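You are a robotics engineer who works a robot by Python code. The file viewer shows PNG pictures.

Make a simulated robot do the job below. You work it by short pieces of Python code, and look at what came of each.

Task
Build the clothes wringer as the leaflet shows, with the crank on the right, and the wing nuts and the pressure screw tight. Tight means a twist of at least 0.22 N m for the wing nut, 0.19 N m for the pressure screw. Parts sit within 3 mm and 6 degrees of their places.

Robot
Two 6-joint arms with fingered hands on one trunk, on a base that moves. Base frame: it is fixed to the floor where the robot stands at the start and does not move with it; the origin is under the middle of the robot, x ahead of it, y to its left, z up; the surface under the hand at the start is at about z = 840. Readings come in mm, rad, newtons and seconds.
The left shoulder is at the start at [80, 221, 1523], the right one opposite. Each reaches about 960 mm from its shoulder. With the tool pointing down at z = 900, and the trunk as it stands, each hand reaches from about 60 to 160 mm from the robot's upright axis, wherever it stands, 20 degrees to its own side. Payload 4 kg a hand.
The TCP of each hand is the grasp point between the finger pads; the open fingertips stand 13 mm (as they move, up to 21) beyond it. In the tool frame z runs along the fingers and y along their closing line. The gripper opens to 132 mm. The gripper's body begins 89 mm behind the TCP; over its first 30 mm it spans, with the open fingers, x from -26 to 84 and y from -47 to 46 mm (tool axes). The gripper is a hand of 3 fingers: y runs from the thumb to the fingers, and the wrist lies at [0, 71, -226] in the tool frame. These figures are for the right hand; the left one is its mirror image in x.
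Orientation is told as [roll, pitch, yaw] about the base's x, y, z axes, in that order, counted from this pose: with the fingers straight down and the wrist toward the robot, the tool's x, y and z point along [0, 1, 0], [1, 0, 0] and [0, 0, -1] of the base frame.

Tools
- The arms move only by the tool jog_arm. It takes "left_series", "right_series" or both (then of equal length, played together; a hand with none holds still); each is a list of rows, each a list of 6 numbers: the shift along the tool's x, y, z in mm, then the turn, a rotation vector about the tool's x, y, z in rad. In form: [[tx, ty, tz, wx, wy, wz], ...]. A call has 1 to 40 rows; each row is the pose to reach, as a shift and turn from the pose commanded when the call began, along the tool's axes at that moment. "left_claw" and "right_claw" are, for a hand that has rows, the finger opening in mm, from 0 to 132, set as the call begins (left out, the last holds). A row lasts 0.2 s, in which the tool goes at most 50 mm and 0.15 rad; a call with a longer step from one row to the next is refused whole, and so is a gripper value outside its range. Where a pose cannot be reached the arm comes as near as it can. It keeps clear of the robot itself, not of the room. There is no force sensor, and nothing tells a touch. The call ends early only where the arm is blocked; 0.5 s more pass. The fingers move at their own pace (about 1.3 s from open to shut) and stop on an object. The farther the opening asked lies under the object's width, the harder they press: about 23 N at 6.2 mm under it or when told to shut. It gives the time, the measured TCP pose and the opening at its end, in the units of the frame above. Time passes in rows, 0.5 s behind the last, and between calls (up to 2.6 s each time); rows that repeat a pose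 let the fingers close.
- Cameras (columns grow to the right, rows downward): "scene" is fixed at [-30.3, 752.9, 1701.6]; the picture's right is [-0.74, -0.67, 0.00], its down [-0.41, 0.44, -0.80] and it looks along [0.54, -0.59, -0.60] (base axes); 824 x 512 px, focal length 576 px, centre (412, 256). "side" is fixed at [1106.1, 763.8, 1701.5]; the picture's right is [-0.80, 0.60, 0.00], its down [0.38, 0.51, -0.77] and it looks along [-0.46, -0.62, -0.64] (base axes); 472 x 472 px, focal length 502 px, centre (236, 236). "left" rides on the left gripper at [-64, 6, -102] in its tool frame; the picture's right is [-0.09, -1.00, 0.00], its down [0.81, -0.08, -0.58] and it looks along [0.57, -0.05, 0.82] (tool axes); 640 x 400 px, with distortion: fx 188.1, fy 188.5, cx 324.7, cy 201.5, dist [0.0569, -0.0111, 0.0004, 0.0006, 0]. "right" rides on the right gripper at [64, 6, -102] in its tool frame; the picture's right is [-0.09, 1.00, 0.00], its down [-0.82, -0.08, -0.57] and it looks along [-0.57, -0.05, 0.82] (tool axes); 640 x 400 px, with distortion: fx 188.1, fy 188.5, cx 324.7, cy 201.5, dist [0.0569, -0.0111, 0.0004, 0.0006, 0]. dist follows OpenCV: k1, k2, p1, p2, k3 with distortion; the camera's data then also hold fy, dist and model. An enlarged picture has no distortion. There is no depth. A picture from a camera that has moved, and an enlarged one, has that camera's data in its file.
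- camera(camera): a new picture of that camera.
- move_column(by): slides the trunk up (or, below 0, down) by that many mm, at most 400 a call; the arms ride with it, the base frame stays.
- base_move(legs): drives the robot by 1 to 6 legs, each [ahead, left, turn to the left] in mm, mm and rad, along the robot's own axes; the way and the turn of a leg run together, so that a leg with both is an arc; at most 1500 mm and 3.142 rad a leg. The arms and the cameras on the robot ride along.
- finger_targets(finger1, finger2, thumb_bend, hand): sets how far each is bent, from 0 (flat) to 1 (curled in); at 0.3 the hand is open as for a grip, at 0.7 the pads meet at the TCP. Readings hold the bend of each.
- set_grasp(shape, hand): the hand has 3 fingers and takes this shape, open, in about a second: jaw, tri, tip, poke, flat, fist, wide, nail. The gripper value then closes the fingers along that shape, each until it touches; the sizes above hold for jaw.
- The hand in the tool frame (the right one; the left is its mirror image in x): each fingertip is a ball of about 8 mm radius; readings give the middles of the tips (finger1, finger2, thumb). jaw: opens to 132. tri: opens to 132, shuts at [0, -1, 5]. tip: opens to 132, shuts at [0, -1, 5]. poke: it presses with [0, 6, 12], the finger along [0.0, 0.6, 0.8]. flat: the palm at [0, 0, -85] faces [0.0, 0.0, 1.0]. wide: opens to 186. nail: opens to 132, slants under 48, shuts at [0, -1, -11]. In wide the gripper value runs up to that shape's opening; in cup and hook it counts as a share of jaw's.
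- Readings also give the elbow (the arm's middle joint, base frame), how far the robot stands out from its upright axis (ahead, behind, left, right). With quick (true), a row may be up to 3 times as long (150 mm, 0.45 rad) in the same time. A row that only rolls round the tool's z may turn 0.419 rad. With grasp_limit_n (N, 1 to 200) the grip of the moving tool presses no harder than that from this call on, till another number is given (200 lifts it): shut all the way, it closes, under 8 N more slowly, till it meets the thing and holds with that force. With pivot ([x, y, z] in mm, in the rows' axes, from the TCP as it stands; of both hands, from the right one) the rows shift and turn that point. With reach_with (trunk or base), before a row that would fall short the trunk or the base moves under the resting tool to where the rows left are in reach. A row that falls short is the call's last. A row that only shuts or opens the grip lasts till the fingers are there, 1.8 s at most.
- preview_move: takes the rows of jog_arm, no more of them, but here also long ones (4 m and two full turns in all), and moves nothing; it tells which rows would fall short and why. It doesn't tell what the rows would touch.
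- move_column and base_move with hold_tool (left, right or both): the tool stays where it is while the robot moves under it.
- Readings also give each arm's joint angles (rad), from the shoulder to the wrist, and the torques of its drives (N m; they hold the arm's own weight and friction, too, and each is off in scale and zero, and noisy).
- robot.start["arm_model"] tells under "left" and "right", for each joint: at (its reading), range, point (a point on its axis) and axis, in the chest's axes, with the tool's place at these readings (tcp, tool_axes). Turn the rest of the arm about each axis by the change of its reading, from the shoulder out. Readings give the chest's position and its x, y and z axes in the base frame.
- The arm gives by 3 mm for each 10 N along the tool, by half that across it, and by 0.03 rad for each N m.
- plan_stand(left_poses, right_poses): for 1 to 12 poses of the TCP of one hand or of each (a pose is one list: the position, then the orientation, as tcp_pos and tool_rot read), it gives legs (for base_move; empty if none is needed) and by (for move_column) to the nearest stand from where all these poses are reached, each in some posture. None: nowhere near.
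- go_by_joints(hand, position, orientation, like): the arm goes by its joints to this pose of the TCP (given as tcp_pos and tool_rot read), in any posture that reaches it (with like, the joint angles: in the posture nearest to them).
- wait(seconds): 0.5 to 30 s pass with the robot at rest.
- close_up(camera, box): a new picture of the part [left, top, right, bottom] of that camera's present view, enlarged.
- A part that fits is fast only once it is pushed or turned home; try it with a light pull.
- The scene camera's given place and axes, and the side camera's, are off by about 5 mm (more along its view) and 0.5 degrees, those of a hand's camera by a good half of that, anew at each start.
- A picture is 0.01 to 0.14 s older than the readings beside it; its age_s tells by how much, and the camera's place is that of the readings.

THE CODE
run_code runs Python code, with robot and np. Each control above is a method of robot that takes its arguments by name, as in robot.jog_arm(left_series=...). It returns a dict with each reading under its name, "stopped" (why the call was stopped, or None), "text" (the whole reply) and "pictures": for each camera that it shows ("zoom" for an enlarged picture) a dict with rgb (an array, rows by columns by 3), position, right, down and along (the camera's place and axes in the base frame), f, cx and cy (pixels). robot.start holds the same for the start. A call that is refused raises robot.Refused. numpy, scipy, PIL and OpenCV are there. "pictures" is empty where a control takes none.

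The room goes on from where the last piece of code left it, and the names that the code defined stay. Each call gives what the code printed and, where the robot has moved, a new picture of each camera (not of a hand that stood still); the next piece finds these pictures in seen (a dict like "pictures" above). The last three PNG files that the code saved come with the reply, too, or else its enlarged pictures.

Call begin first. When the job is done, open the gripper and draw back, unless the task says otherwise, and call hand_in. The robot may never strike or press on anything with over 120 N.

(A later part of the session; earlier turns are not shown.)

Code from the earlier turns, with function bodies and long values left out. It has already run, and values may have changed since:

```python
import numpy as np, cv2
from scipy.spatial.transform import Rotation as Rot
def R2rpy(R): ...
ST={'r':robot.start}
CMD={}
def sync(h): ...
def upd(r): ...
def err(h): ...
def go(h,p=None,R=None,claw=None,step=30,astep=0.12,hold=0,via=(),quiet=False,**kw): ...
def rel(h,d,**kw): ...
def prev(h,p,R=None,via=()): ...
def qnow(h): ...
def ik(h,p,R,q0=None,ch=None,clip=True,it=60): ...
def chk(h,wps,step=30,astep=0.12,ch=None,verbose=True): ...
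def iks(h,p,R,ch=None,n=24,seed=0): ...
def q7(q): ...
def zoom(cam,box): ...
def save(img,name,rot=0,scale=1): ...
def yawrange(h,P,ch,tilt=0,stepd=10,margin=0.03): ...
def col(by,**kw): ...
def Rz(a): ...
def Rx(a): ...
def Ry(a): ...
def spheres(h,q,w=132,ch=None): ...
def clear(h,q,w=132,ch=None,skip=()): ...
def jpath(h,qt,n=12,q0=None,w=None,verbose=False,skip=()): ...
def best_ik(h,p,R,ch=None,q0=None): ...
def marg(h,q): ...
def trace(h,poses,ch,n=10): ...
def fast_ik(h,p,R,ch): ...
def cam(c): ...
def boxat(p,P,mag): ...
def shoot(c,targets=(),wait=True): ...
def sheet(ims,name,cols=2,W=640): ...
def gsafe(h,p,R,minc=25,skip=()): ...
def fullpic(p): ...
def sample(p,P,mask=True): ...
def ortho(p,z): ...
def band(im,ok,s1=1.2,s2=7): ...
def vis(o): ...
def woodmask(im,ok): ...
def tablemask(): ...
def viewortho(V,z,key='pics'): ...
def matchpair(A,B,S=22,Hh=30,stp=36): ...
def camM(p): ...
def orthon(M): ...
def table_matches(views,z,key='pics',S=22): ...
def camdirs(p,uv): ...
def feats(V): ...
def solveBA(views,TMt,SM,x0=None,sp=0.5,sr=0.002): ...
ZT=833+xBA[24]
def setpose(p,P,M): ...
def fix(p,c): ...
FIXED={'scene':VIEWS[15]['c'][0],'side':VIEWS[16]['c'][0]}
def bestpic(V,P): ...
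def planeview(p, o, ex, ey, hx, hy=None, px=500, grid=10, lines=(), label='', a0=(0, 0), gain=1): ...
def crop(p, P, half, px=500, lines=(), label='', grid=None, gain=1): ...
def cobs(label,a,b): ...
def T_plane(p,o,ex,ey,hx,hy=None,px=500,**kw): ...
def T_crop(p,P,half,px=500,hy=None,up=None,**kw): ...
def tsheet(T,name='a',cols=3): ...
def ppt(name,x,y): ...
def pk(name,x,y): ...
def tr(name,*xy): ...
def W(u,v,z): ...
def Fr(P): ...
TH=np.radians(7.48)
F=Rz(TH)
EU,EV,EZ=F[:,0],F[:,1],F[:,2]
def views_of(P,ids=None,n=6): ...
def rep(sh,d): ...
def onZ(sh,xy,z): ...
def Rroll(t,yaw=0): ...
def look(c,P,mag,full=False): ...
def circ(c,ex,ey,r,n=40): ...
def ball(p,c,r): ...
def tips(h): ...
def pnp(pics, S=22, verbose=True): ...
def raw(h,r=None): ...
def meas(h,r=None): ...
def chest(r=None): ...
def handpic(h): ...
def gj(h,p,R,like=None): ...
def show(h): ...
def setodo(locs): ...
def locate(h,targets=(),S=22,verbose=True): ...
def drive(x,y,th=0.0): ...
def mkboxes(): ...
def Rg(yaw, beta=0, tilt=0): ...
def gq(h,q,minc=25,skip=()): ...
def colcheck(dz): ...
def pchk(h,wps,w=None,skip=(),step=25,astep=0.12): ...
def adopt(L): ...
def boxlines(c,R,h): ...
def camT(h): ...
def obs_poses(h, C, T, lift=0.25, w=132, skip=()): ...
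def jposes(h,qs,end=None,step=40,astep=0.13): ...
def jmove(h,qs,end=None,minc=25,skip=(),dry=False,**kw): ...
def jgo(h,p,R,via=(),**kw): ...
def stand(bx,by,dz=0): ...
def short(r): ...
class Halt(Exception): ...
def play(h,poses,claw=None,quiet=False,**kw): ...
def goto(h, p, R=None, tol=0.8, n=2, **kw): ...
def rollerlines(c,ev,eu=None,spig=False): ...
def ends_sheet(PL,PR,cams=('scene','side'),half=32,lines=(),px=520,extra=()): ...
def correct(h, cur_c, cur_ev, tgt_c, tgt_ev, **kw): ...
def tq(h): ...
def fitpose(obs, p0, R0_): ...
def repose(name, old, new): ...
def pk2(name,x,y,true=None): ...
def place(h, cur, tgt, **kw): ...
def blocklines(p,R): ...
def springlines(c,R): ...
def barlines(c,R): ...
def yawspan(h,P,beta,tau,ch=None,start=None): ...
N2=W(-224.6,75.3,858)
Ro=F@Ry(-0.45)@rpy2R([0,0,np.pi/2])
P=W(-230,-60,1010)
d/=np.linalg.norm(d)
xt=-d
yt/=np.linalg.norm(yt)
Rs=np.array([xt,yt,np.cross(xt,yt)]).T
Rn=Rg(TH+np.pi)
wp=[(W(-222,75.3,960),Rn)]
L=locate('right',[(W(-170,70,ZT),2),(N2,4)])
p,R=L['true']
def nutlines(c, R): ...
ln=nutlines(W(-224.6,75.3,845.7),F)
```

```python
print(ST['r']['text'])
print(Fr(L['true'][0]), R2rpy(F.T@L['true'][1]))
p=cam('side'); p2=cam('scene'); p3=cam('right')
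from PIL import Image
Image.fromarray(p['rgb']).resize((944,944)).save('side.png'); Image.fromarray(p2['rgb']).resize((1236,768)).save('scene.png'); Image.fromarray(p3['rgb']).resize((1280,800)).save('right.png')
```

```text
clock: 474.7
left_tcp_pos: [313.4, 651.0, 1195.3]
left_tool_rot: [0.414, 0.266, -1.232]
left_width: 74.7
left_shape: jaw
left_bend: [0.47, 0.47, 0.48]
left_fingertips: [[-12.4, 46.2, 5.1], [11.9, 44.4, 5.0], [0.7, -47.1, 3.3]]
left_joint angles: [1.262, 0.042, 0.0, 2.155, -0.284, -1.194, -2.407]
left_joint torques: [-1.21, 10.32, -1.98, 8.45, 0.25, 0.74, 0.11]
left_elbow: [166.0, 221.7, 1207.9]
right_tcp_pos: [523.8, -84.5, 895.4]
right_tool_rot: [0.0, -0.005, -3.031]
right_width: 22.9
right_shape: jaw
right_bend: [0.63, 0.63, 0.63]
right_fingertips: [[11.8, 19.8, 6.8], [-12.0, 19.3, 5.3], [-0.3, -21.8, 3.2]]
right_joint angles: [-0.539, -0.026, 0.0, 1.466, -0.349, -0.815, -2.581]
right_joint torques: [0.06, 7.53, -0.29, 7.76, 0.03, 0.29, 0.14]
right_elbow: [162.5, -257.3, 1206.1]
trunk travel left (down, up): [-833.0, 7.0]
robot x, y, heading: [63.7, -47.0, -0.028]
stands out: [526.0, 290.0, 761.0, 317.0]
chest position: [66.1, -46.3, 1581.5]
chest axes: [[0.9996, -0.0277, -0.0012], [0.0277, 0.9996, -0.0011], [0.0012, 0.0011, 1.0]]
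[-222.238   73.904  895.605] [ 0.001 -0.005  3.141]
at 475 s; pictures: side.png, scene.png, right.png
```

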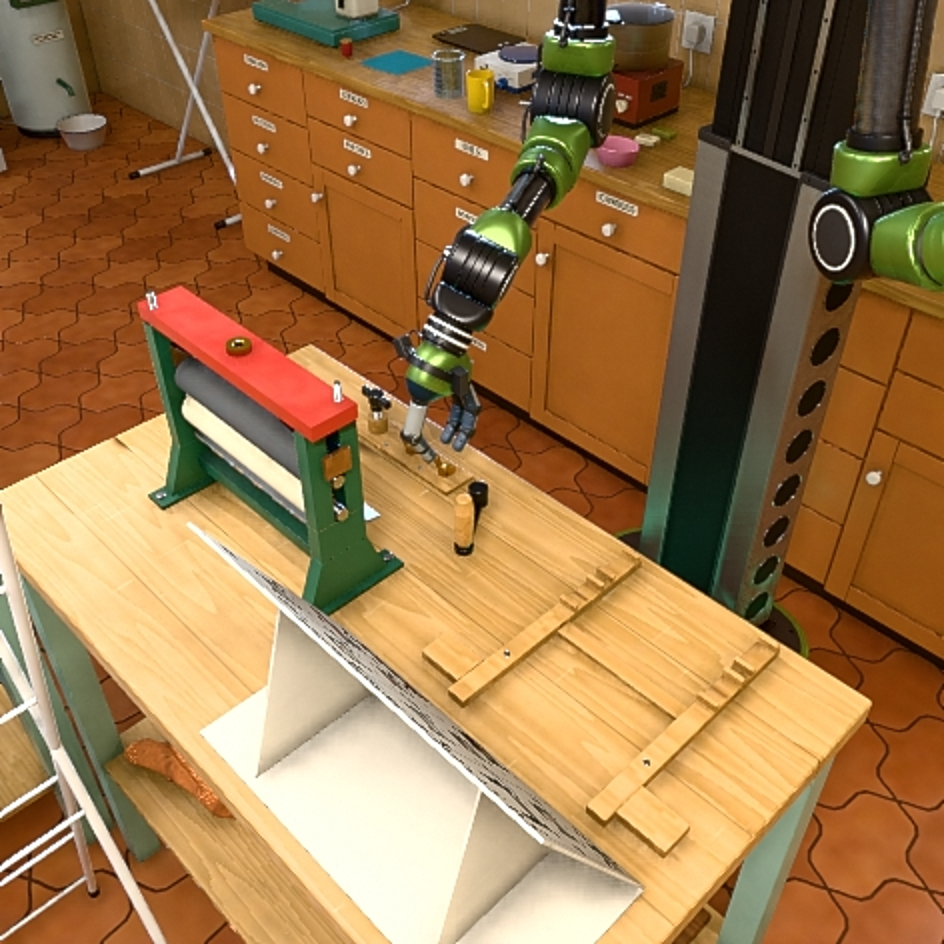

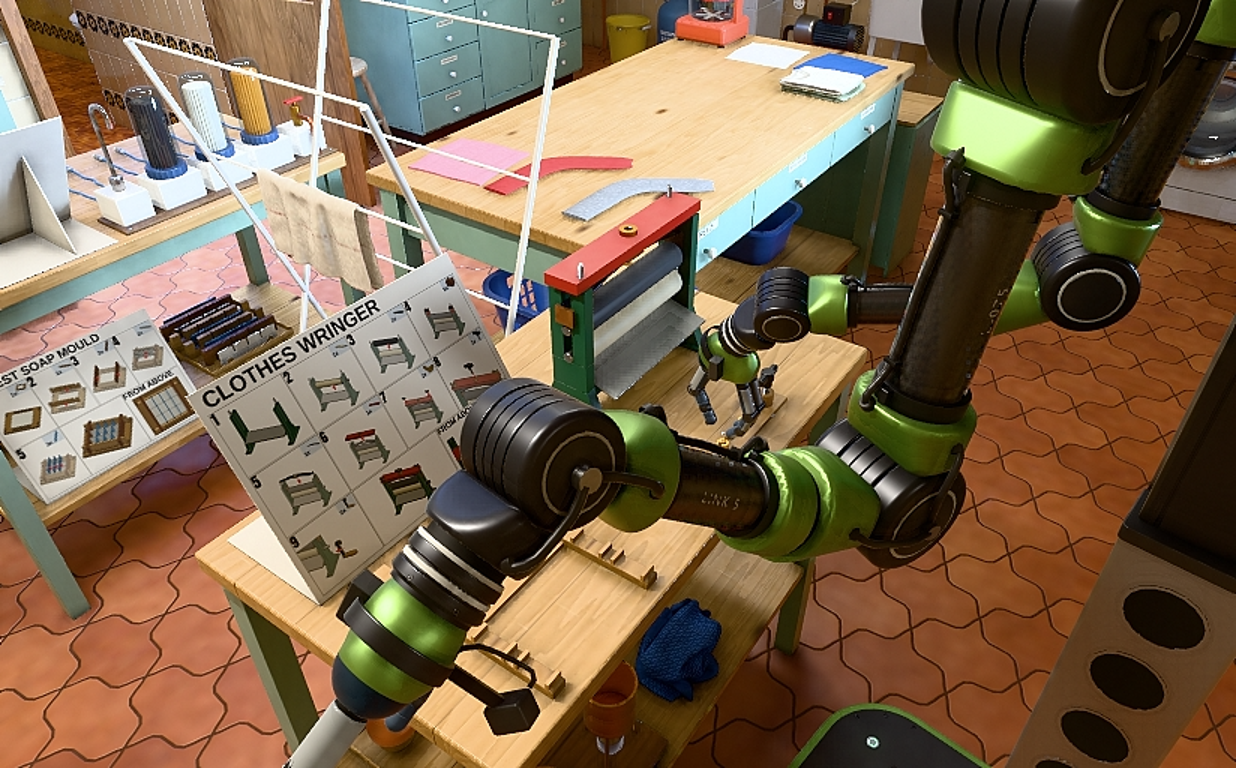

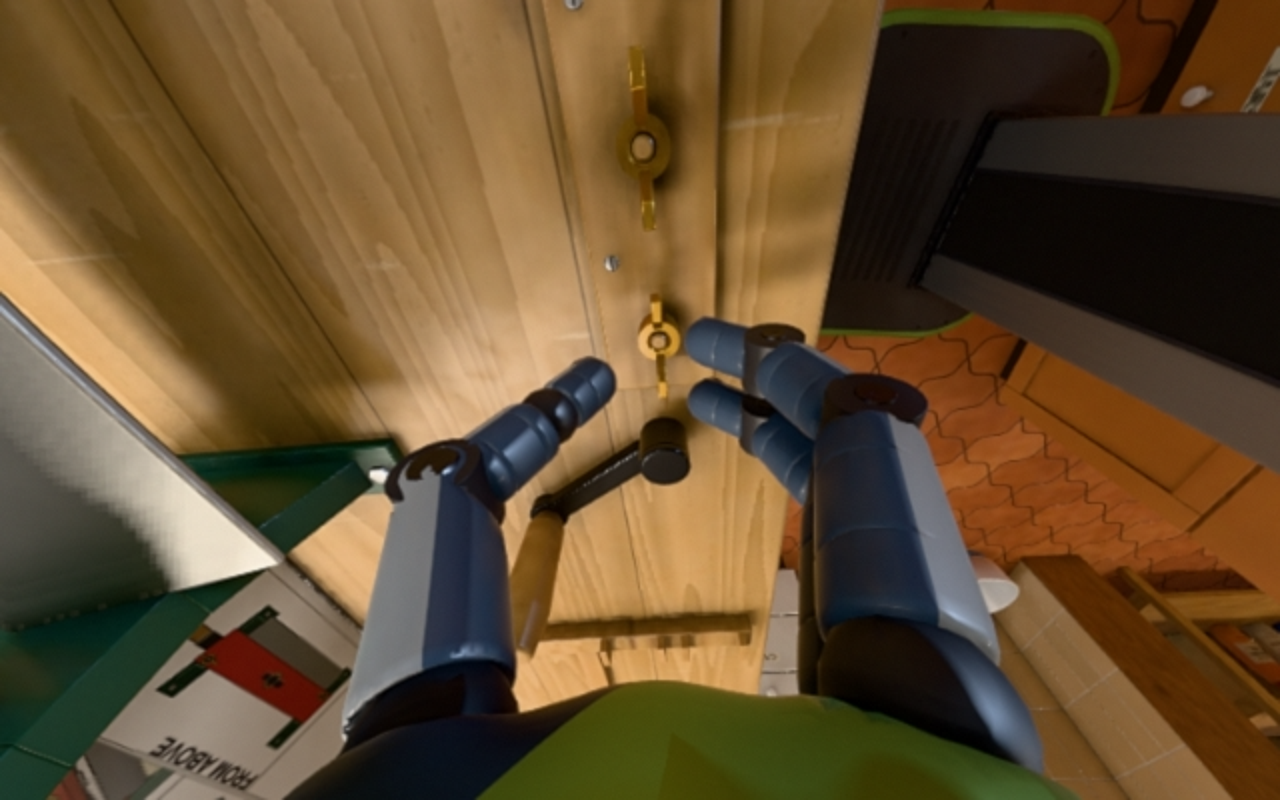

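```python
adopt(L)
N2=W(-224.6,75.3,845.7); N1=W(-224.3,10.0,845.7)
go('right',W(-221.9,76.2,866),Rn,step=12,hold=1); print(tq('right'))
L=locate('right',[(N2+[0,0,10],3)]); print(Fr(L['true'][0]),R2rpy(F.T@L['true'][1]))
ps=look('side',N2+[0,0,10],6)
T=[T_crop(L['pics'][1],N2+[0,0,10],35,px=650,lines=nutlines(N2,F),gain=1.3),T_crop(ps,N2+[0,0,10],35,px=650,lines=nutlines(N2,F),gain=1.3)]
tsheet(T,'a',2)
```

```text
right uvz [-222.1   75.7  865.7] rot [ 0.003  0.006 -3.14 ] w 22.9 err [-0.2 -0.5 -0.3] [-0.003 -0.006  0.002] q [-0.55 -0.    1.35 -0.4  -0.73 -2.52] t 475.7
[-0.52  7.57  7.59 -0.03  0.33  0.22]
pnp n 40 med 0.03 sd [0.14 0.35 0.31 0.6  0.34 0.37]
right true-believed TCP [-0.5  -1.79  0.73] rot [-0.002  0.001  0.001]
[-223.249   73.969  866.335] [ 0.005  0.005 -3.139]
at 476 s; pictures: scene, right, side, a.png
```

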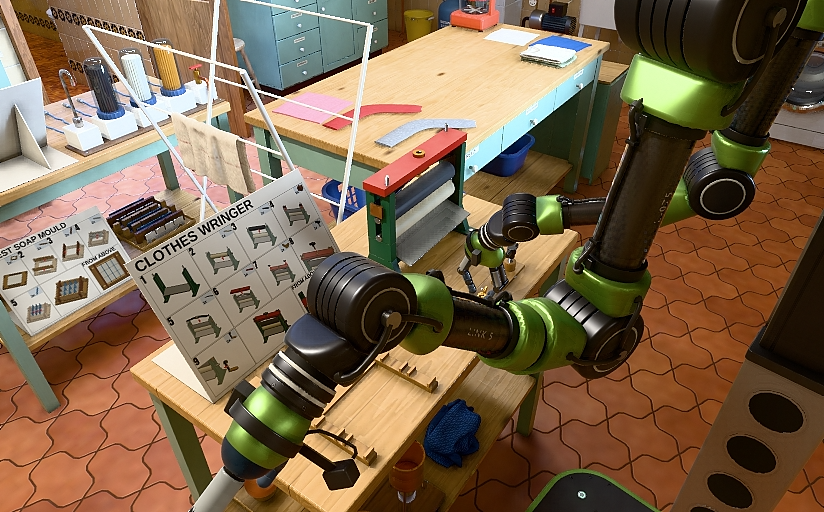

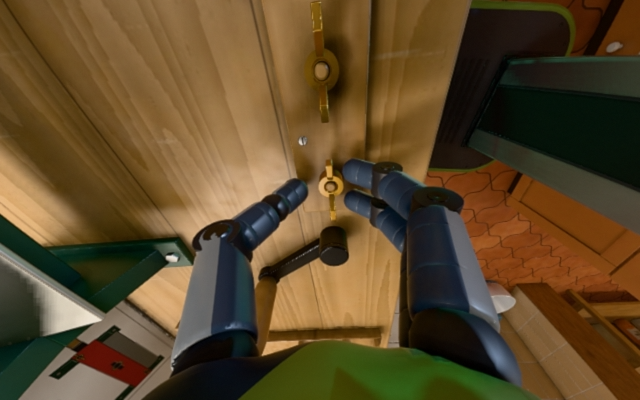

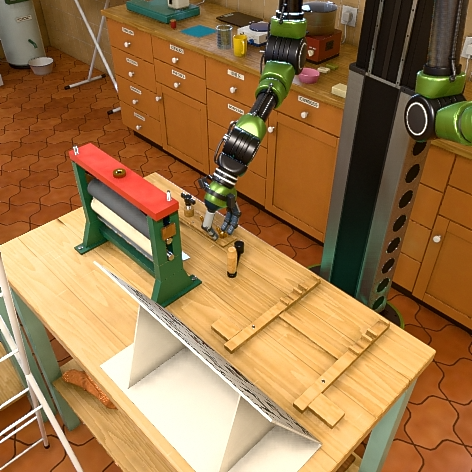

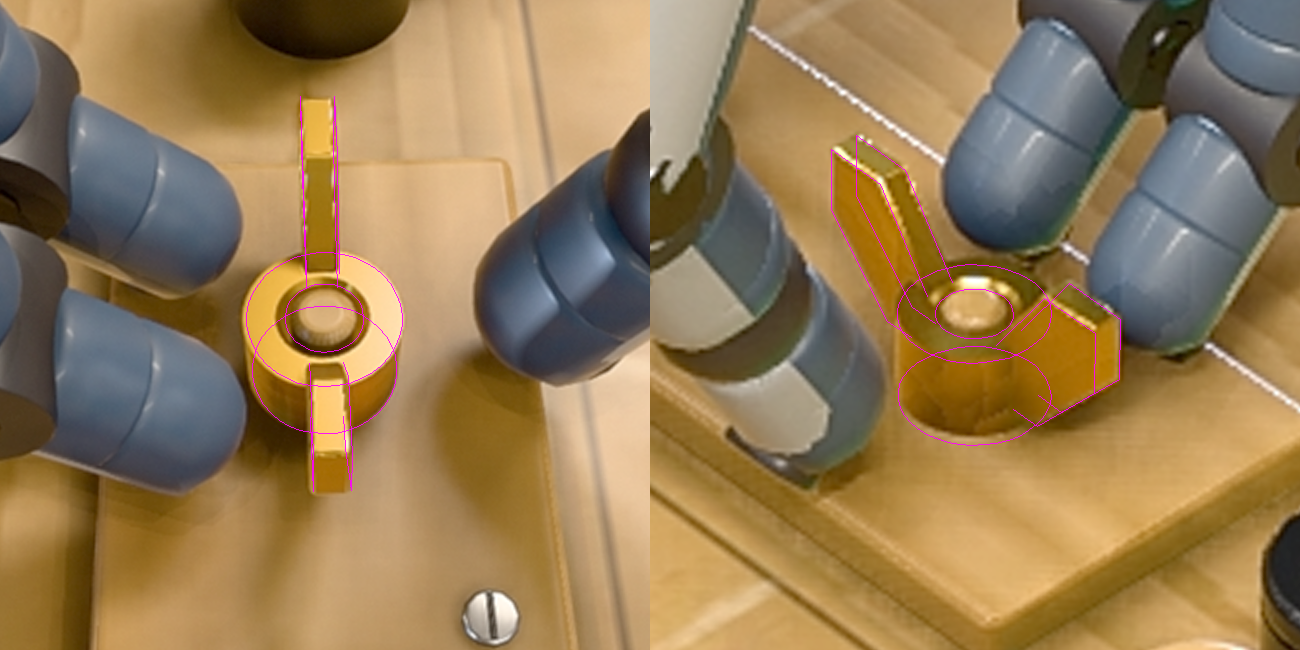

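```python
adopt(L)
go('right',W(-221.9,75.9,864.5),Rn,step=5,hold=1); print(tq('right'))
go('right',W(-221.9,75.9,862.6),Rn,step=5,hold=1); print(tq('right'))
go('right',None,Rn,claw=0,hold=2,grasp_limit_n=200); print(tq('right'),ST['r']['right_fingertips'])
L=locate('right',[(N2+[0,0,10],3)]); print(Fr(L['true'][0]),R2rpy(F.T@L['true'][1]))
ps=look('side',N2+[0,0,10],6)
T=[T_crop(L['pics'][1],N2+[0,0,10],35,px=650,lines=nutlines(N2,F),gain=1.3),T_crop(ps,N2+[0,0,10],35,px=650,lines=nutlines(N2,F),gain=1.3)]
tsheet(T,'a',2)
```

```text
right uvz [-220.1   79.1  864.7] rot [-0.002 -0.001 -3.14 ] w 22.9 err [1.8 3.2 0.2] [0.002 0.001 0.002] q [-0.55  0.    1.34 -0.39 -0.72 -2.52] t 476.8
[0.08 8.81 7.33 0.15 0.32 0.17]
right uvz [-220.6   78.6  863.2] rot [-0.002 -0.001 -3.14 ] w 22.9 err [1.3 2.7 0.6] [0.002 0.001 0.002] q [-0.55  0.01  1.33 -0.39 -0.72 -2.51] t 477.6
[0.55 8.52 8.06 0.07 0.19 0.18]
right uvz [-220.5   78.7  863.4] rot [-0.002  0.001 -3.14 ] w 8.4 err [1.4 2.8 0.8] [ 0.002 -0.001  0.002] q [-0.55  0.01  1.33 -0.39 -0.72 -2.51] t 479.2
[-0.2   8.6   7.92  0.08  0.31  0.17] [[12.2, 14.9, 4.8], [-11.6, 10.0, 3.9], [0.3, -8.6, 1.3]]
pnp n 36 med 0.04 sd [0.24 0.49 0.48 0.71 0.75 0.53]
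right true-believed TCP [-0.97 -1.92  0.62] rot [-0.002  0.005 -0.002]
[-221.689   76.897  864.022] [-0.001 -0.004  3.141]
at 480 s; pictures: scene, right, side, a.png
```

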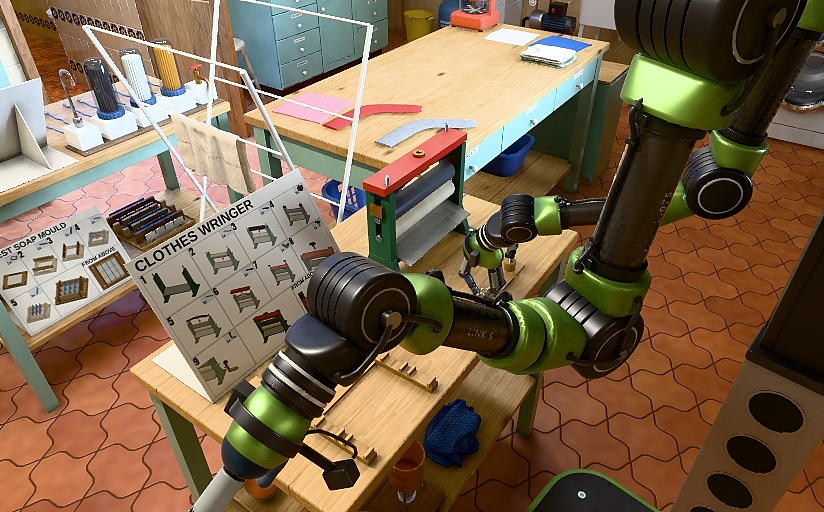

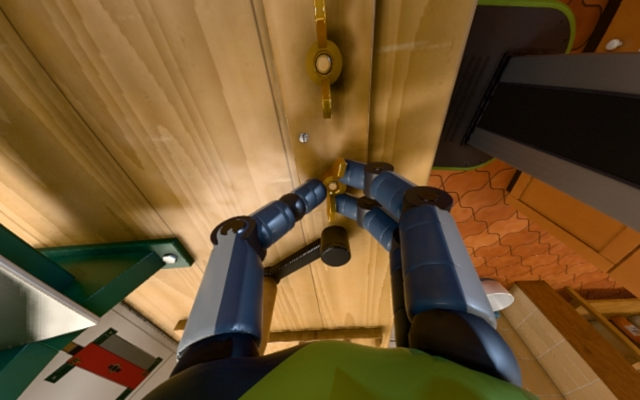

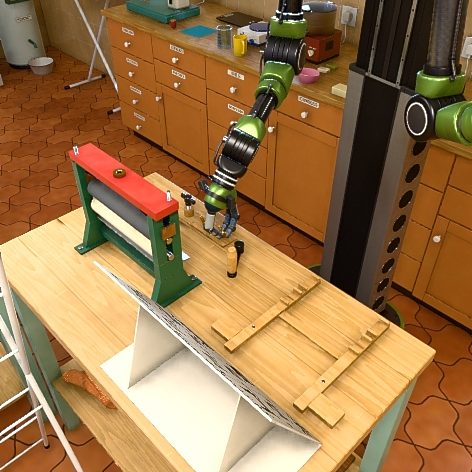

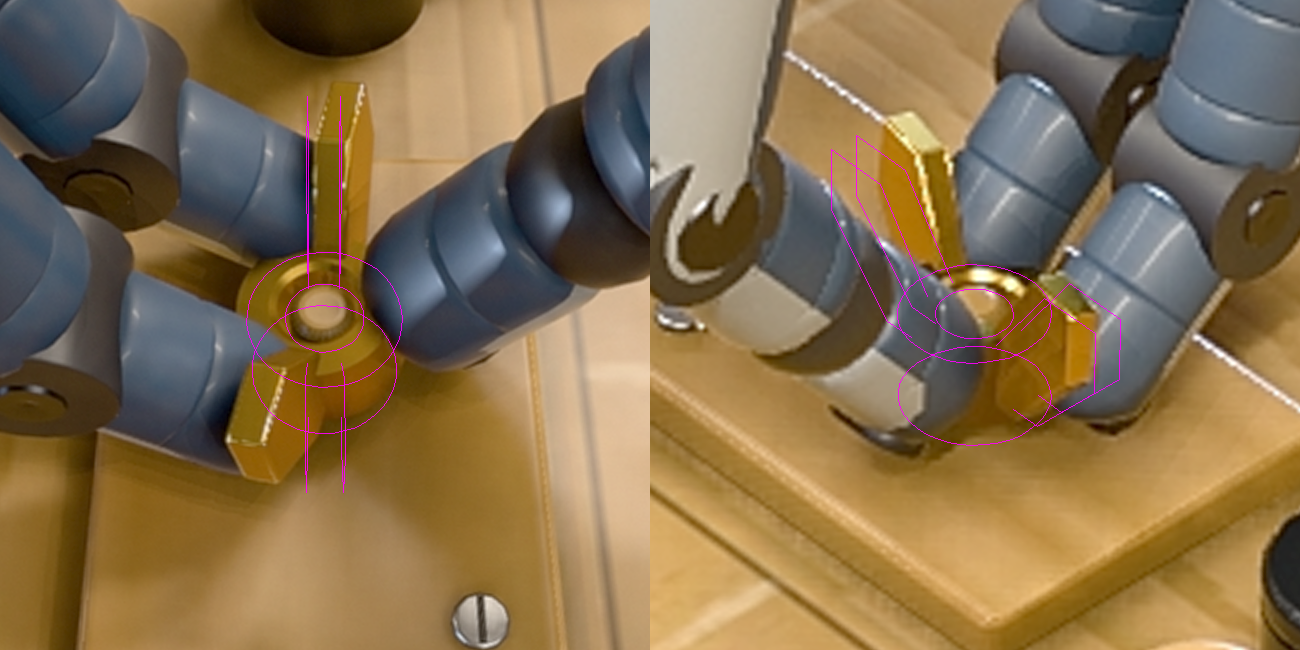

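```python
go('right',None,None,claw=26,hold=2); print(tq('right'),ST['r']['right_fingertips'])
L=locate('right',[(N2+[0,0,10],3)]); print(Fr(L['true'][0]),R2rpy(F.T@L['true'][1]))
ps=look('side',N2+[0,0,10],6); pc=look('scene',N2+[0,0,10],6)
T=[T_crop(L['pics'][1],N2+[0,0,10],35,px=600,lines=nutlines(N2,F),gain=1.3),T_crop(ps,N2+[0,0,10],35,px=600,lines=nutlines(N2,F),gain=1.3),T_crop(pc,N2+[0,0,10],35,px=600,lines=nutlines(N2,F),gain=1.3)]
tsheet(T,'a',3)
```

```text
right uvz [-220.5   78.7  863.5] rot [-0.002  0.001 -3.14 ] w 26.6 err [1.4 2.8 0.9] [ 0.002 -0.001  0.002] q [-0.55  0.01  1.33 -0.39 -0.72 -2.51] t 481.4
[0.21 8.15 7.7  0.07 0.28 0.1 ] [[11.6, 22.3, 4.8], [-12.1, 20.5, 4.9], [-0.3, -21.7, 4.1]]
pnp n 36 med 0.03 sd [0.14 0.36 0.33 0.64 0.39 0.39]
right true-believed TCP [-0.88 -1.83  0.2 ] rot [-0.003  0.003 -0.002]
[-221.591   76.977  863.7  ] [ 0.    -0.002  3.141]
at 482 s; pictures: scene, right, side, a.png
```

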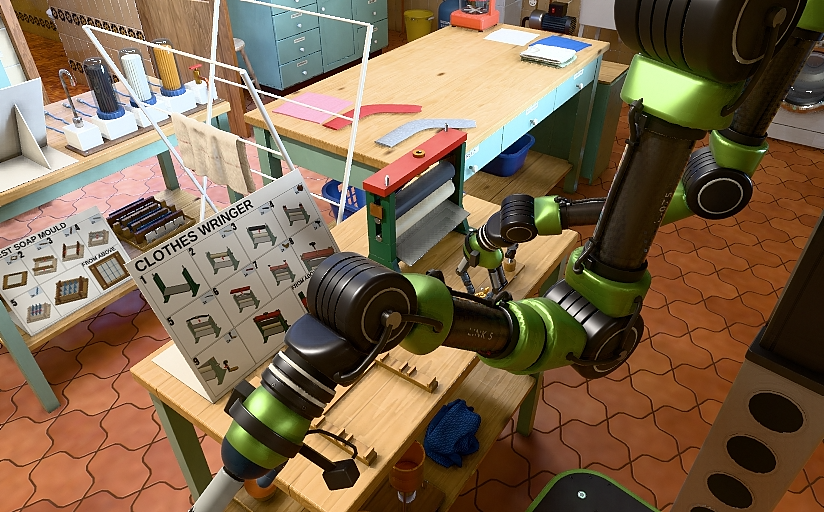

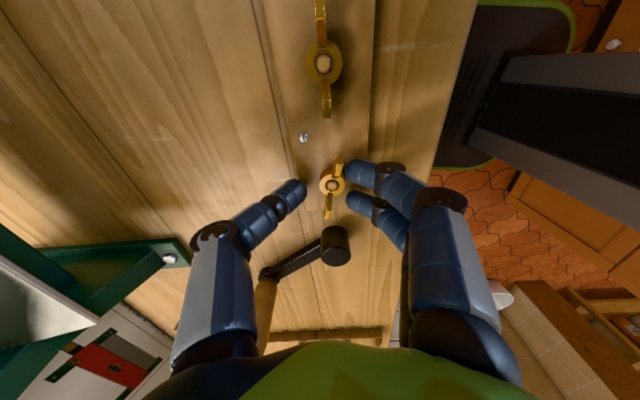

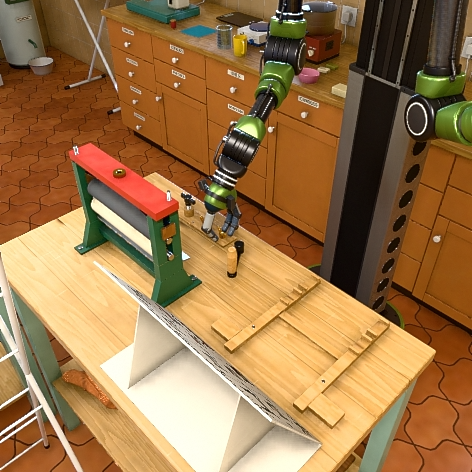

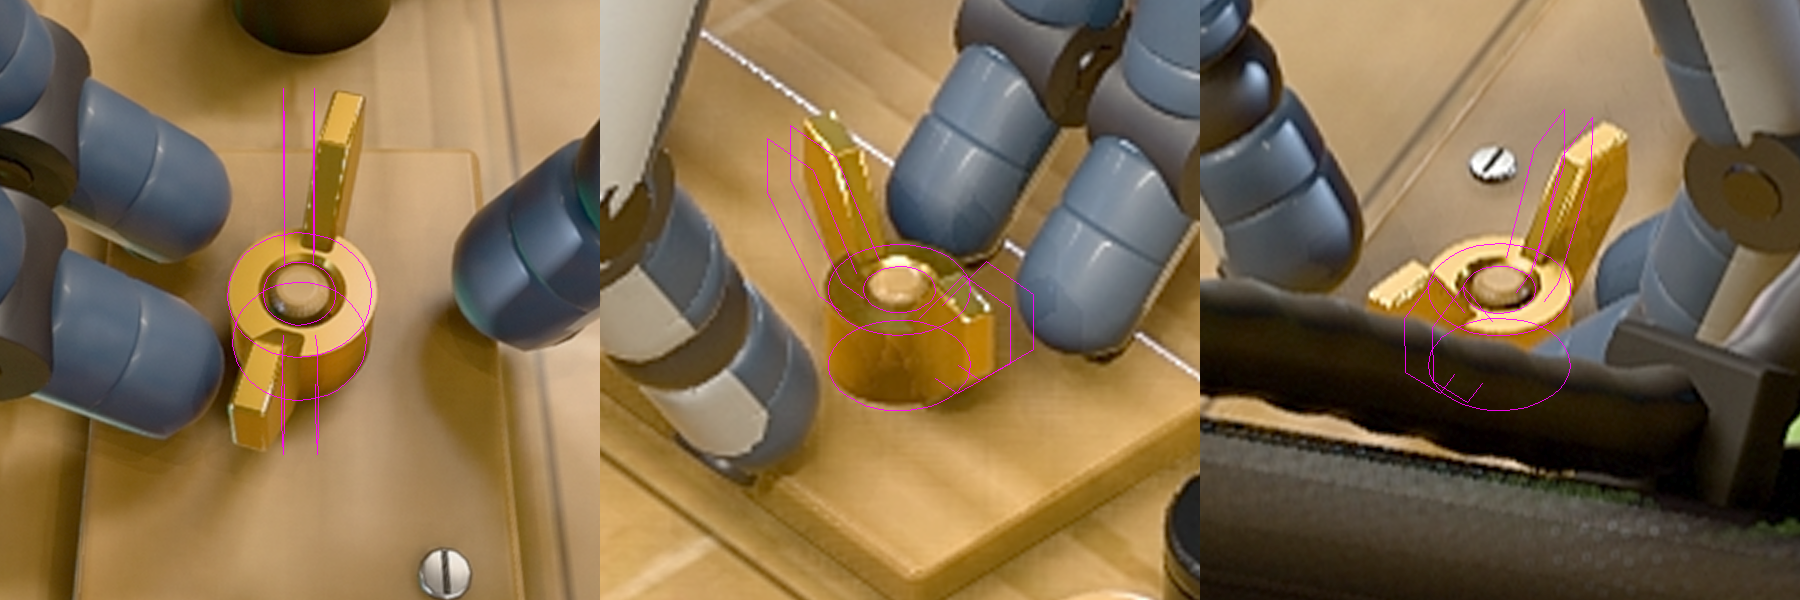

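```python
th=tr('a',(524,278),(754,404),(1296,226)); fa=tr('a',(171,200),(1081,289)); fb=tr('a',(153,368),(951,193))
for n,x in (('thumb',th),('f+v',fa),('f-v',fb)):
    x=x[0] if isinstance(x,tuple) else x
    print(n,Fr(x).round(1),(L['true'][1].T@(x-L['true'][0])).round(1))
```

```text
thumb [-198.7   77.5  857.4] [ -0.5 -22.9   6.3]
f+v [-240.5   88.9  856.8] [-12.   18.9   7. ]
f-v [-241.1   65.9  857.1] [11.1 19.5  6.7]
at 482 s; pictures: none, as the robot has not moved
```

```python
def Rgf(deg,beta=0,tilt=0): return Rg(TH+np.radians(deg),np.radians(beta),np.radians(tilt))
def st(h,tg,ms=1.0):
    L=locate(h,tg,verbose=False); print('true',Fr(L['true'][0]).round(1),R2rpy(F.T@L['true'][1]).round(3),'tq',tq(h)); return L
adopt(L)
RN=F@Rz(np.radians(-14.5)); Rh=Rgf(180-14.5)
pt=N2-Rh@np.array([-0.45,1.2,0]); pt[2]=863.7
go('right',pt,Rh,step=5,astep=0.06,hold=1)
L=st('right',[(N2+[0,0,10],3)]); print('nut in tool',(L['true'][1].T@(N2-L['true'][0])).round(1))
adopt(L); pt[2]=861.5
go('right',pt,Rh,step=2,hold=2)
L=st('right',[(N2+[0,0,10],3)]); print('nut in tool',(L['true'][1].T@(N2-L['true'][0])).round(1))
def v3(h,L,c,R,P=None,half=35,lines=None,cams=('side','scene'),px=600,mag=6):
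    P=c+R[:,2]*10 if P is None else P; lines=nutlines(c,R) if lines is None else lines
    ps=[L['pics'][1]]+[look(k,P,mag) for k in cams]
    tsheet([T_crop(p,P,half,px=px,lines=lines,gain=1.3) for p in ps],'a',3); return ps
ps=v3('right',L,N2,RN)
```

```text
right uvz [-221.8   75.3  862.7] rot [-0.007  0.001  2.882] w 26.5 err [ 1.8  0.7 -1. ] [ 0.007 -0.003 -0.007] q [-0.58  0.03  1.31 -0.58 -0.85 -2.15] t 483.6
true [-221.3   74.   862.8] [-0.006 -0.001  2.879] tq [-0.39  8.48  7.3  -0.02  0.07  0.2 ]
nut in tool [-0.3  3.5 17.1]
right uvz [-223.4   77.5  862.4] rot [-0.006  0.002  2.893] w 26.8 err [0.1 2.9 0.9] [ 0.005 -0.003  0.004] q [-0.58  0.02  1.31 -0.58 -0.84 -2.16] t 485.0
true [-222.9   76.7  862.1] [-0.007  0.003  2.891] tq [-0.17  5.74  6.08  0.25 -0.26  0.13]
nut in tool [ 1.9  1.3 16.4]
at 486 s; pictures: scene, right, side, a.png
```

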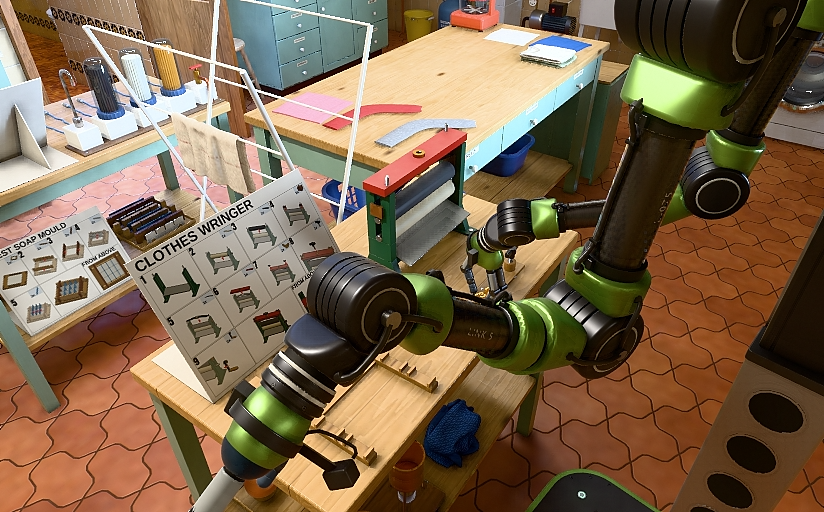

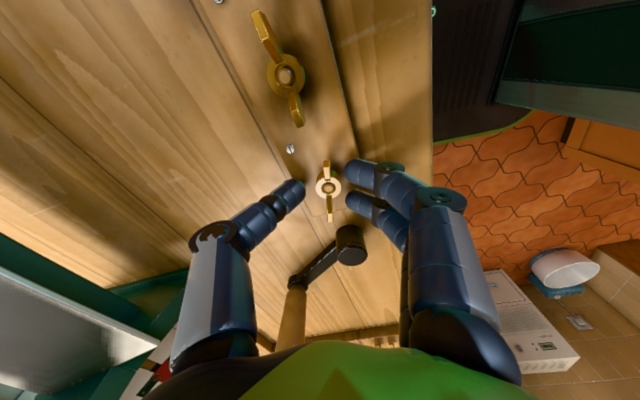

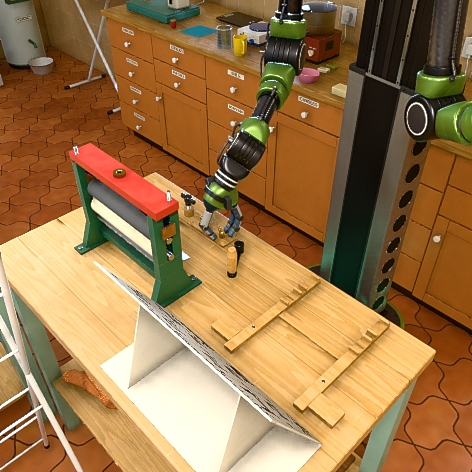

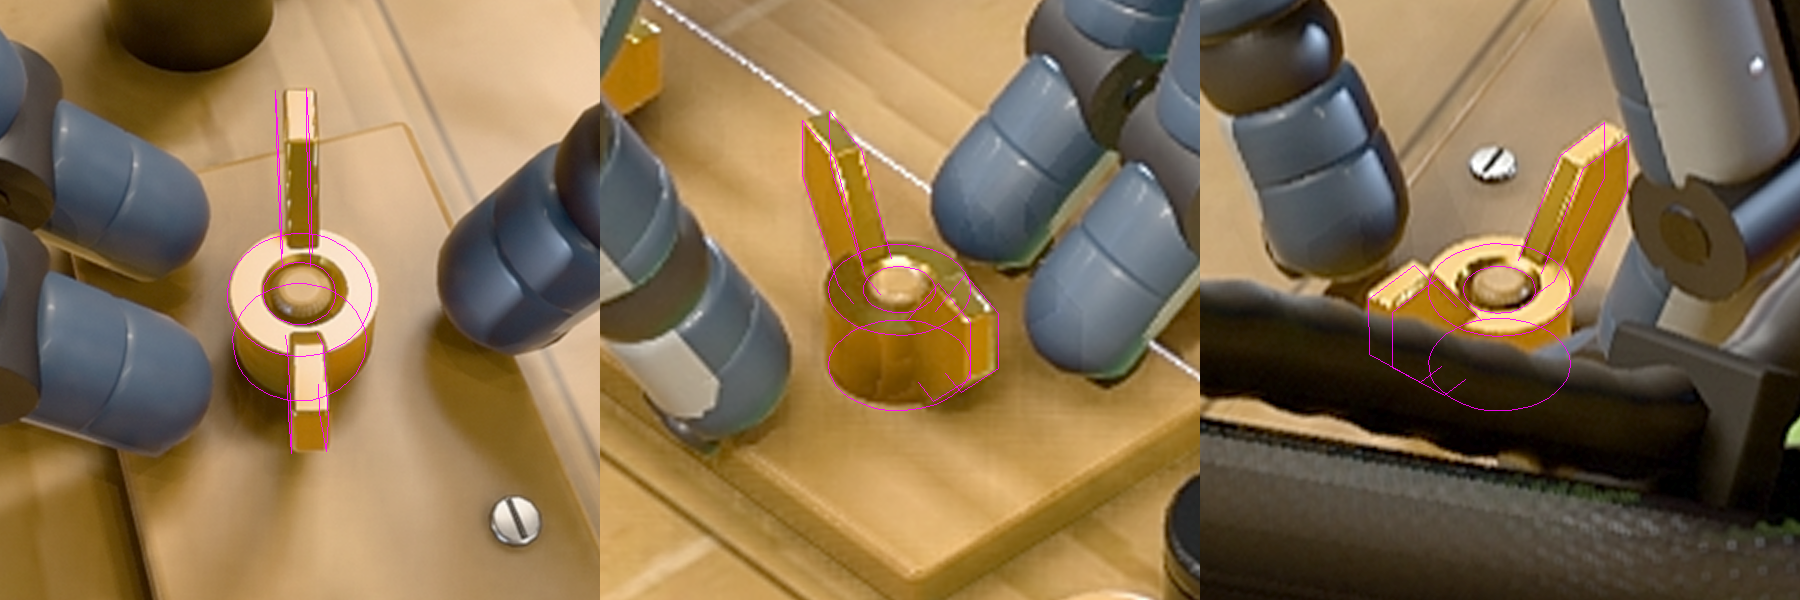

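```python
N2=N2+EU*0.3
def servo(h,pt,Rh,tg,tol=0.5,n=5,g=0.8,L=None,rot=True):
    for i in range(n+1):
        L=L or locate(h,tg,verbose=False); e=pt-L['true'][0]; a=Rot.from_matrix(Rh@L['true'][1].T).as_rotvec()
        print(' servo',i,(F.T@e).round(1),(F.T@a).round(3),tq(h))
        if (np.linalg.norm(e)<tol and (not rot or np.linalg.norm(a)<0.01)) or i==n: return L
        p,R=CMD[h]; go(h,p+g*e,Rot.from_rotvec(a*g*(rot and np.linalg.norm(a)>0.008)).as_matrix()@R,step=4,hold=1,quiet=True); L=None
rel('right',[0,0,1.8],hold=1); go('right',None,None,claw=21,hold=1)
pt=N2-Rh@np.array([-0.45,1.2,0]); pt[2]=863.2
L=servo('right',pt,Rh,[(N2+[0,0,10],3)])
print('nut in tool',(L['true'][1].T@(N2-L['true'][0])).round(1))
ps=v3('right',L,N2,RN)
```

```text
right uvz [-223.6   76.5  862.4] rot [-0.003 -0.001  2.892] w 25.7 err [-0.1  1.9 -0.9] [0.003 0.    0.003] q [-0.58  0.02  1.31 -0.58 -0.85 -2.16] t 486.4
right uvz [-222.2   76.   863.8] rot [-0.004  0.001  2.892] w 21.4 err [1.4 1.5 0.5] [ 0.004 -0.002  0.003] q [-0.58  0.02  1.31 -0.58 -0.85 -2.16] t 487.7
 servo 0 [-0. -3. -0.] [-0.003  0.001 -0.002] [0.5  7.74 7.71 0.04 0.07 0.13]
 servo 1 [0.8 0.9 0.8] [-0.002  0.    -0.003] [-0.06  8.26  7.26  0.09  0.17  0.22]
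 servo 2 [-0.3  0.8 -1.4] [-0.006 -0.002 -0.002] [-0.35  8.66  7.08 -0.05  0.1   0.15]
 servo 3 [ 1.1 -0.8 -0.9] [-0.004 -0.001 -0.002] [ 0.05  8.35  7.84 -0.1   0.15  0.15]
 servo 4 [-0.8  3.   0.9] [-0.002  0.001 -0.002] [-0.03  7.45  6.13  0.2   0.    0.17]
 servo 5 [ 1.6 -0.9 -2.1] [-0.005 -0.    -0.001] [-0.29  7.31  7.09  0.09  0.02  0.21]
nut in tool [ 0.1 -0.7 19.6]
at 495 s; pictures: scene, right, side, a.png
```

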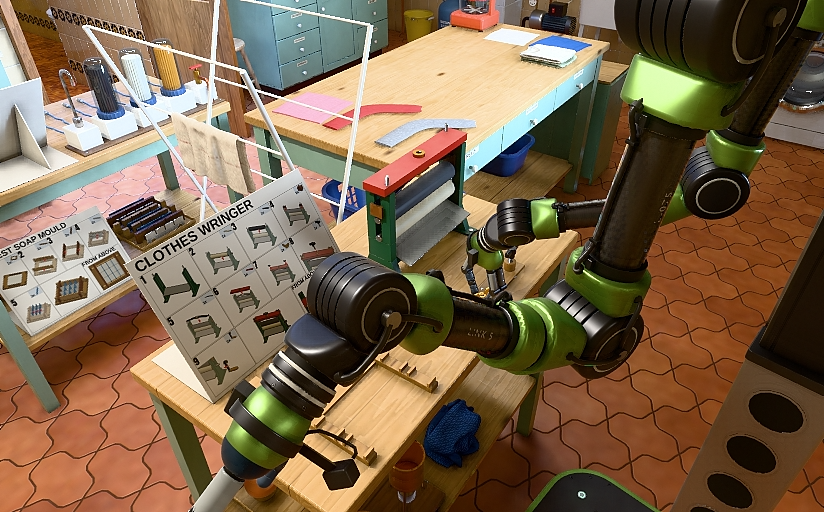

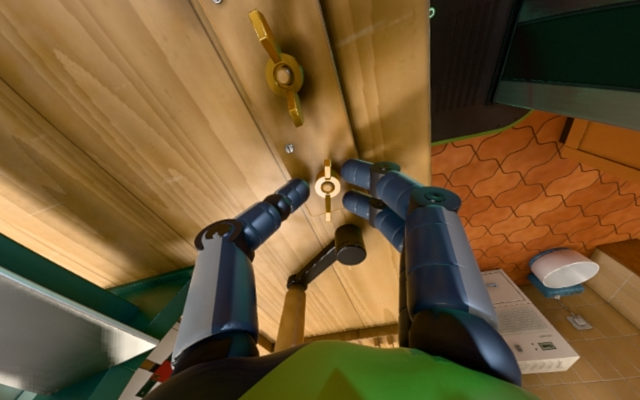

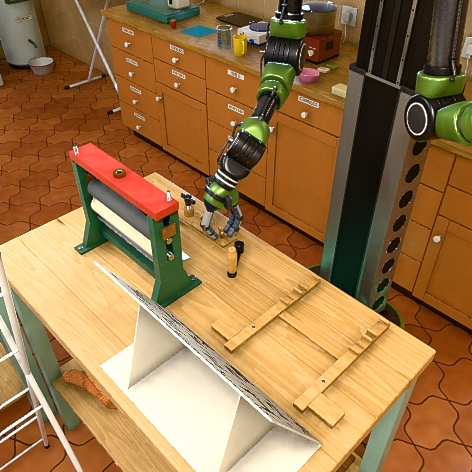

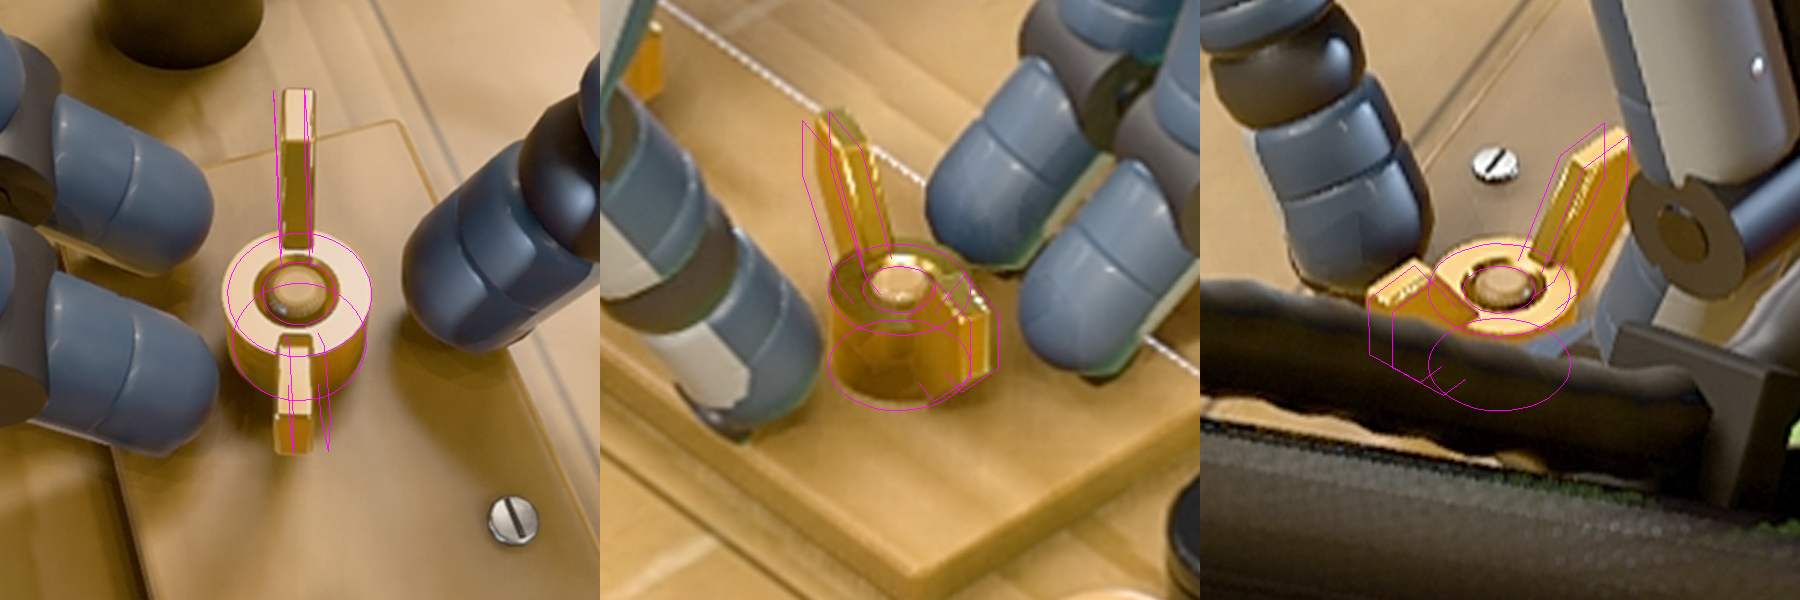

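```python
def offs(L): return L['true'][0]-L['rep'][0]
def descend(h,pt,Rh,off,up=7,tol=0.6,n=4,corr=None,step=3,dz=EZ,**kw):
    # come to true point pt from above; repeat with a corrected aim. off = true - reading
    corr=np.zeros(3) if corr is None else corr.copy()
    for i in range(n):
        aim=pt-off+corr; go(h,aim+dz*up,Rh,step=8,quiet=True,hold=1); sync_err=err(h)[0]
        go(h,aim,Rh,step=step,hold=1,quiet=True,**kw); e=pt-(meas(h)[0]+off); print(' descend',i,(F.T@e).round(1),(F.T@err(h)[1]).round(3),tq(h))
        if np.linalg.norm(e-dz*(e@dz))<tol and abs(e@dz)<1.0: break
        corr+=0.8*e
    return corr
off=offs(L); print(off, err('right'))
N2=W(-224.8,75.3,845.7); RN=F@Rz(np.radians(-19)); Rh=Rgf(180-18)
pt=N2-Rh@np.array([-0.45,1.2,0]); pt[2]=862.6
sync('right'); rel('right',[0,0,5],quiet=True)
corr=descend('right',pt,Rh,off)
L=st('right',[(N2+[0,0,10],3)]);print('nut in tool',(L['true'][1].T@(N2-L['true'][0])).round(1))
ps=v3('right',L,N2,RN)
```

```text
[-0.516 -1.091  1.555] (array([-1.471,  0.976,  0.97 ]), array([ 0.004, -0.001,  0.003]))
 descend 0 [ 0.4  0.3 -1.4] [-0.006 -0.001  0.003] [ 0.15  6.57  5.63 -0.07 -0.16  0.14]
 descend 1 [ 0.   0.1 -1.5] [-0.01  -0.005  0.001] [-0.24  6.22  3.87  0.54  0.28  0.37]
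 descend 2 [ 0.2 -0.3 -2. ] [-0.006 -0.004  0.003] [-0.77  5.49  4.82  0.96  0.51  0.51]
 descend 3 [-0.3 -0.4 -1.1] [-0.002 -0.003  0.002] [-0.31  5.15  2.56  0.94  0.4   0.53]
true [-221.8   74.1  862.3] [0.003 0.003 2.829] tq [-1.12  4.46  2.9   1.02  0.3   0.44]
nut in tool [-0.3  3.3 16.6]
at 505 s; pictures: scene, right, side, a.png
```

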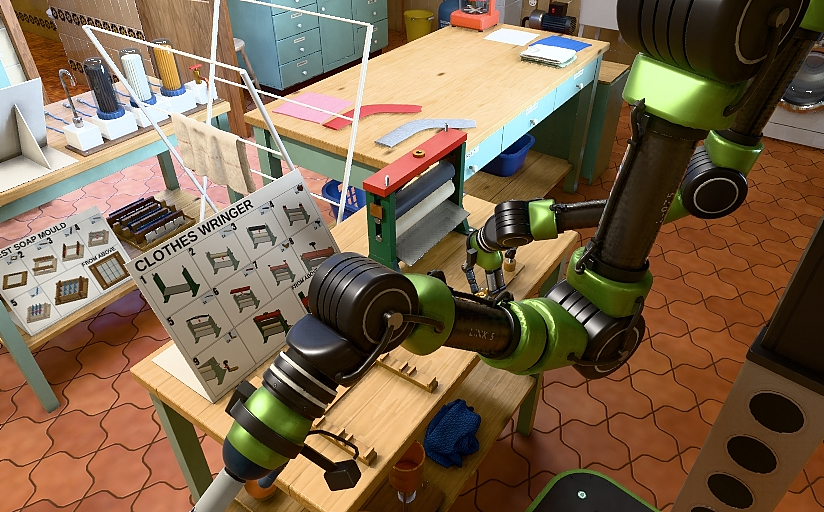

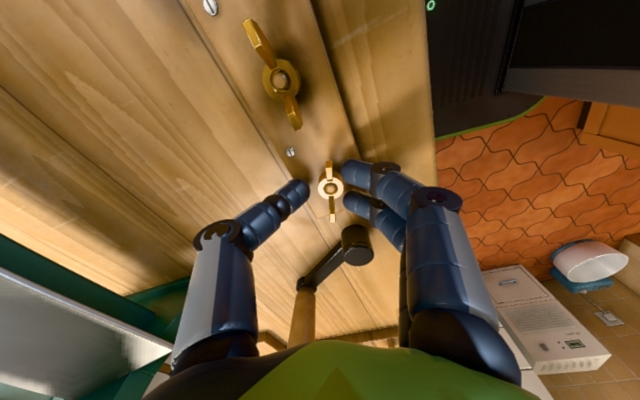

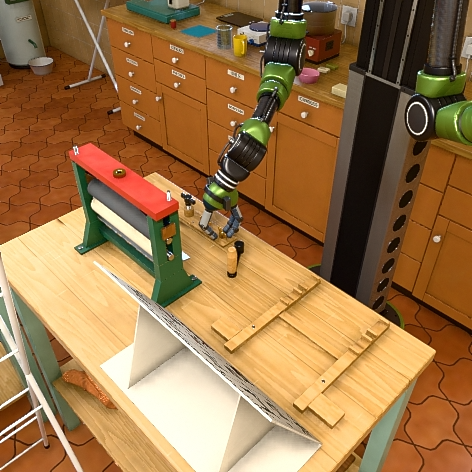

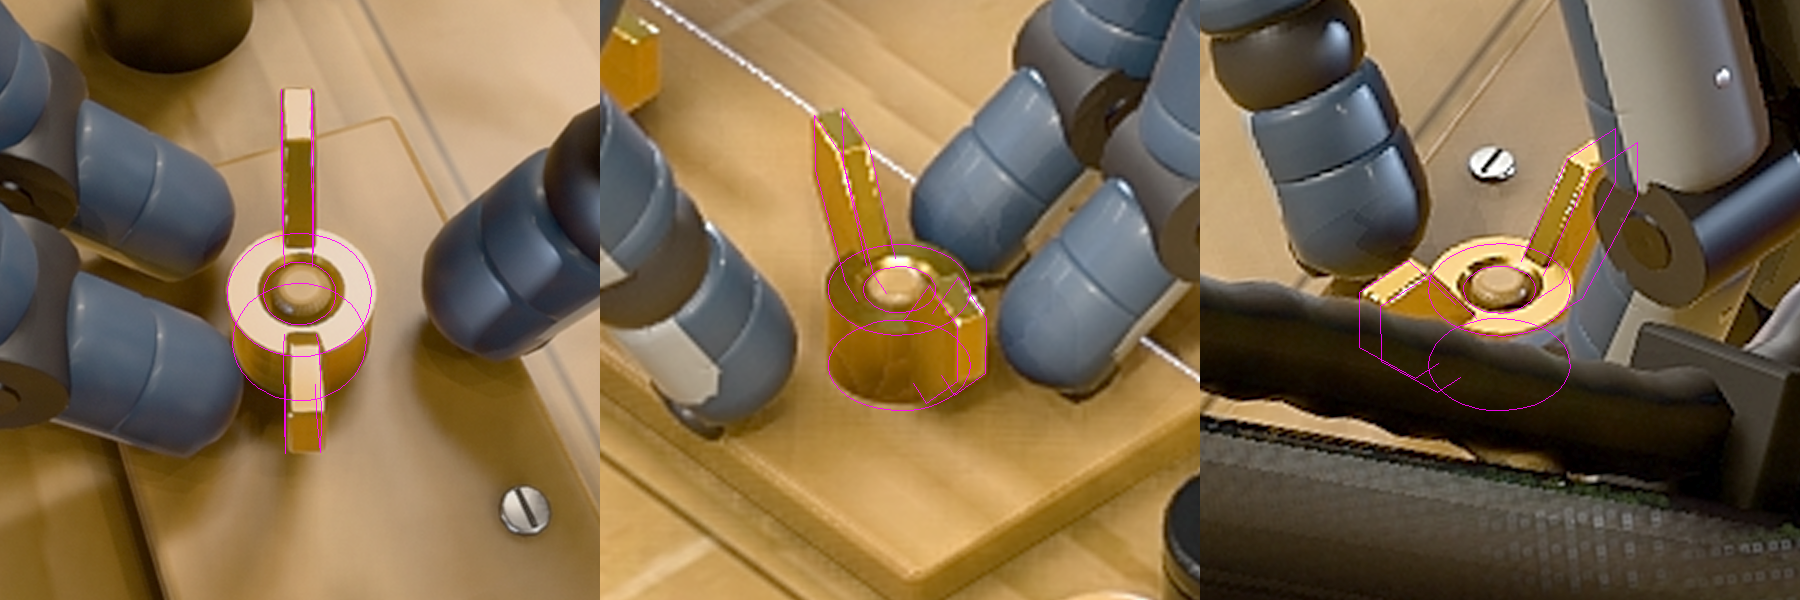

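```python
rel('right',[0,0,2.0],hold=1); print(tq('right'))
go('right',None,None,claw=0,hold=3,grasp_limit_n=7); print(ST['r']['right_fingertips'],ST['r']['right_bend'])
L=st('right',[(N2+[0,0,10],3)]);print('nut in tool',(L['true'][1].T@(N2-L['true'][0])).round(1))
ps=v3('right',L,N2,RN)
```

```text
right uvz [-222.9   76.   862.6] rot [0.002 0.007 2.83 ] w 19.2 err [-0.2  0.4  3.4] [-0.004 -0.006  0.002] q [-0.6   0.04  1.29 -0.62 -0.89 -2.08] t 505.2
[-0.18  4.74  3.45  0.96  0.38  0.29]
right uvz [-221.6   75.9  861.2] rot [0.002 0.002 2.83 ] w 7.4 err [1.1 0.3 2. ] [-0.003 -0.001  0.002] q [-0.6   0.04  1.29 -0.62 -0.89 -2.08] t 506.7
[[11.8, 13.4, 5.4], [-12.2, 9.1, 4.9], [-0.3, -11.4, 4.3]] [0.67, 0.69, 0.68]
true [-221.3   74.4  861.4] [0.001 0.001 2.83 ] tq [ 1.14  5.    3.66 -0.05 -0.14  0.06]
nut in tool [ 0.2  3.7 15.7]
at 507 s; pictures: scene, right, side, a.png
```

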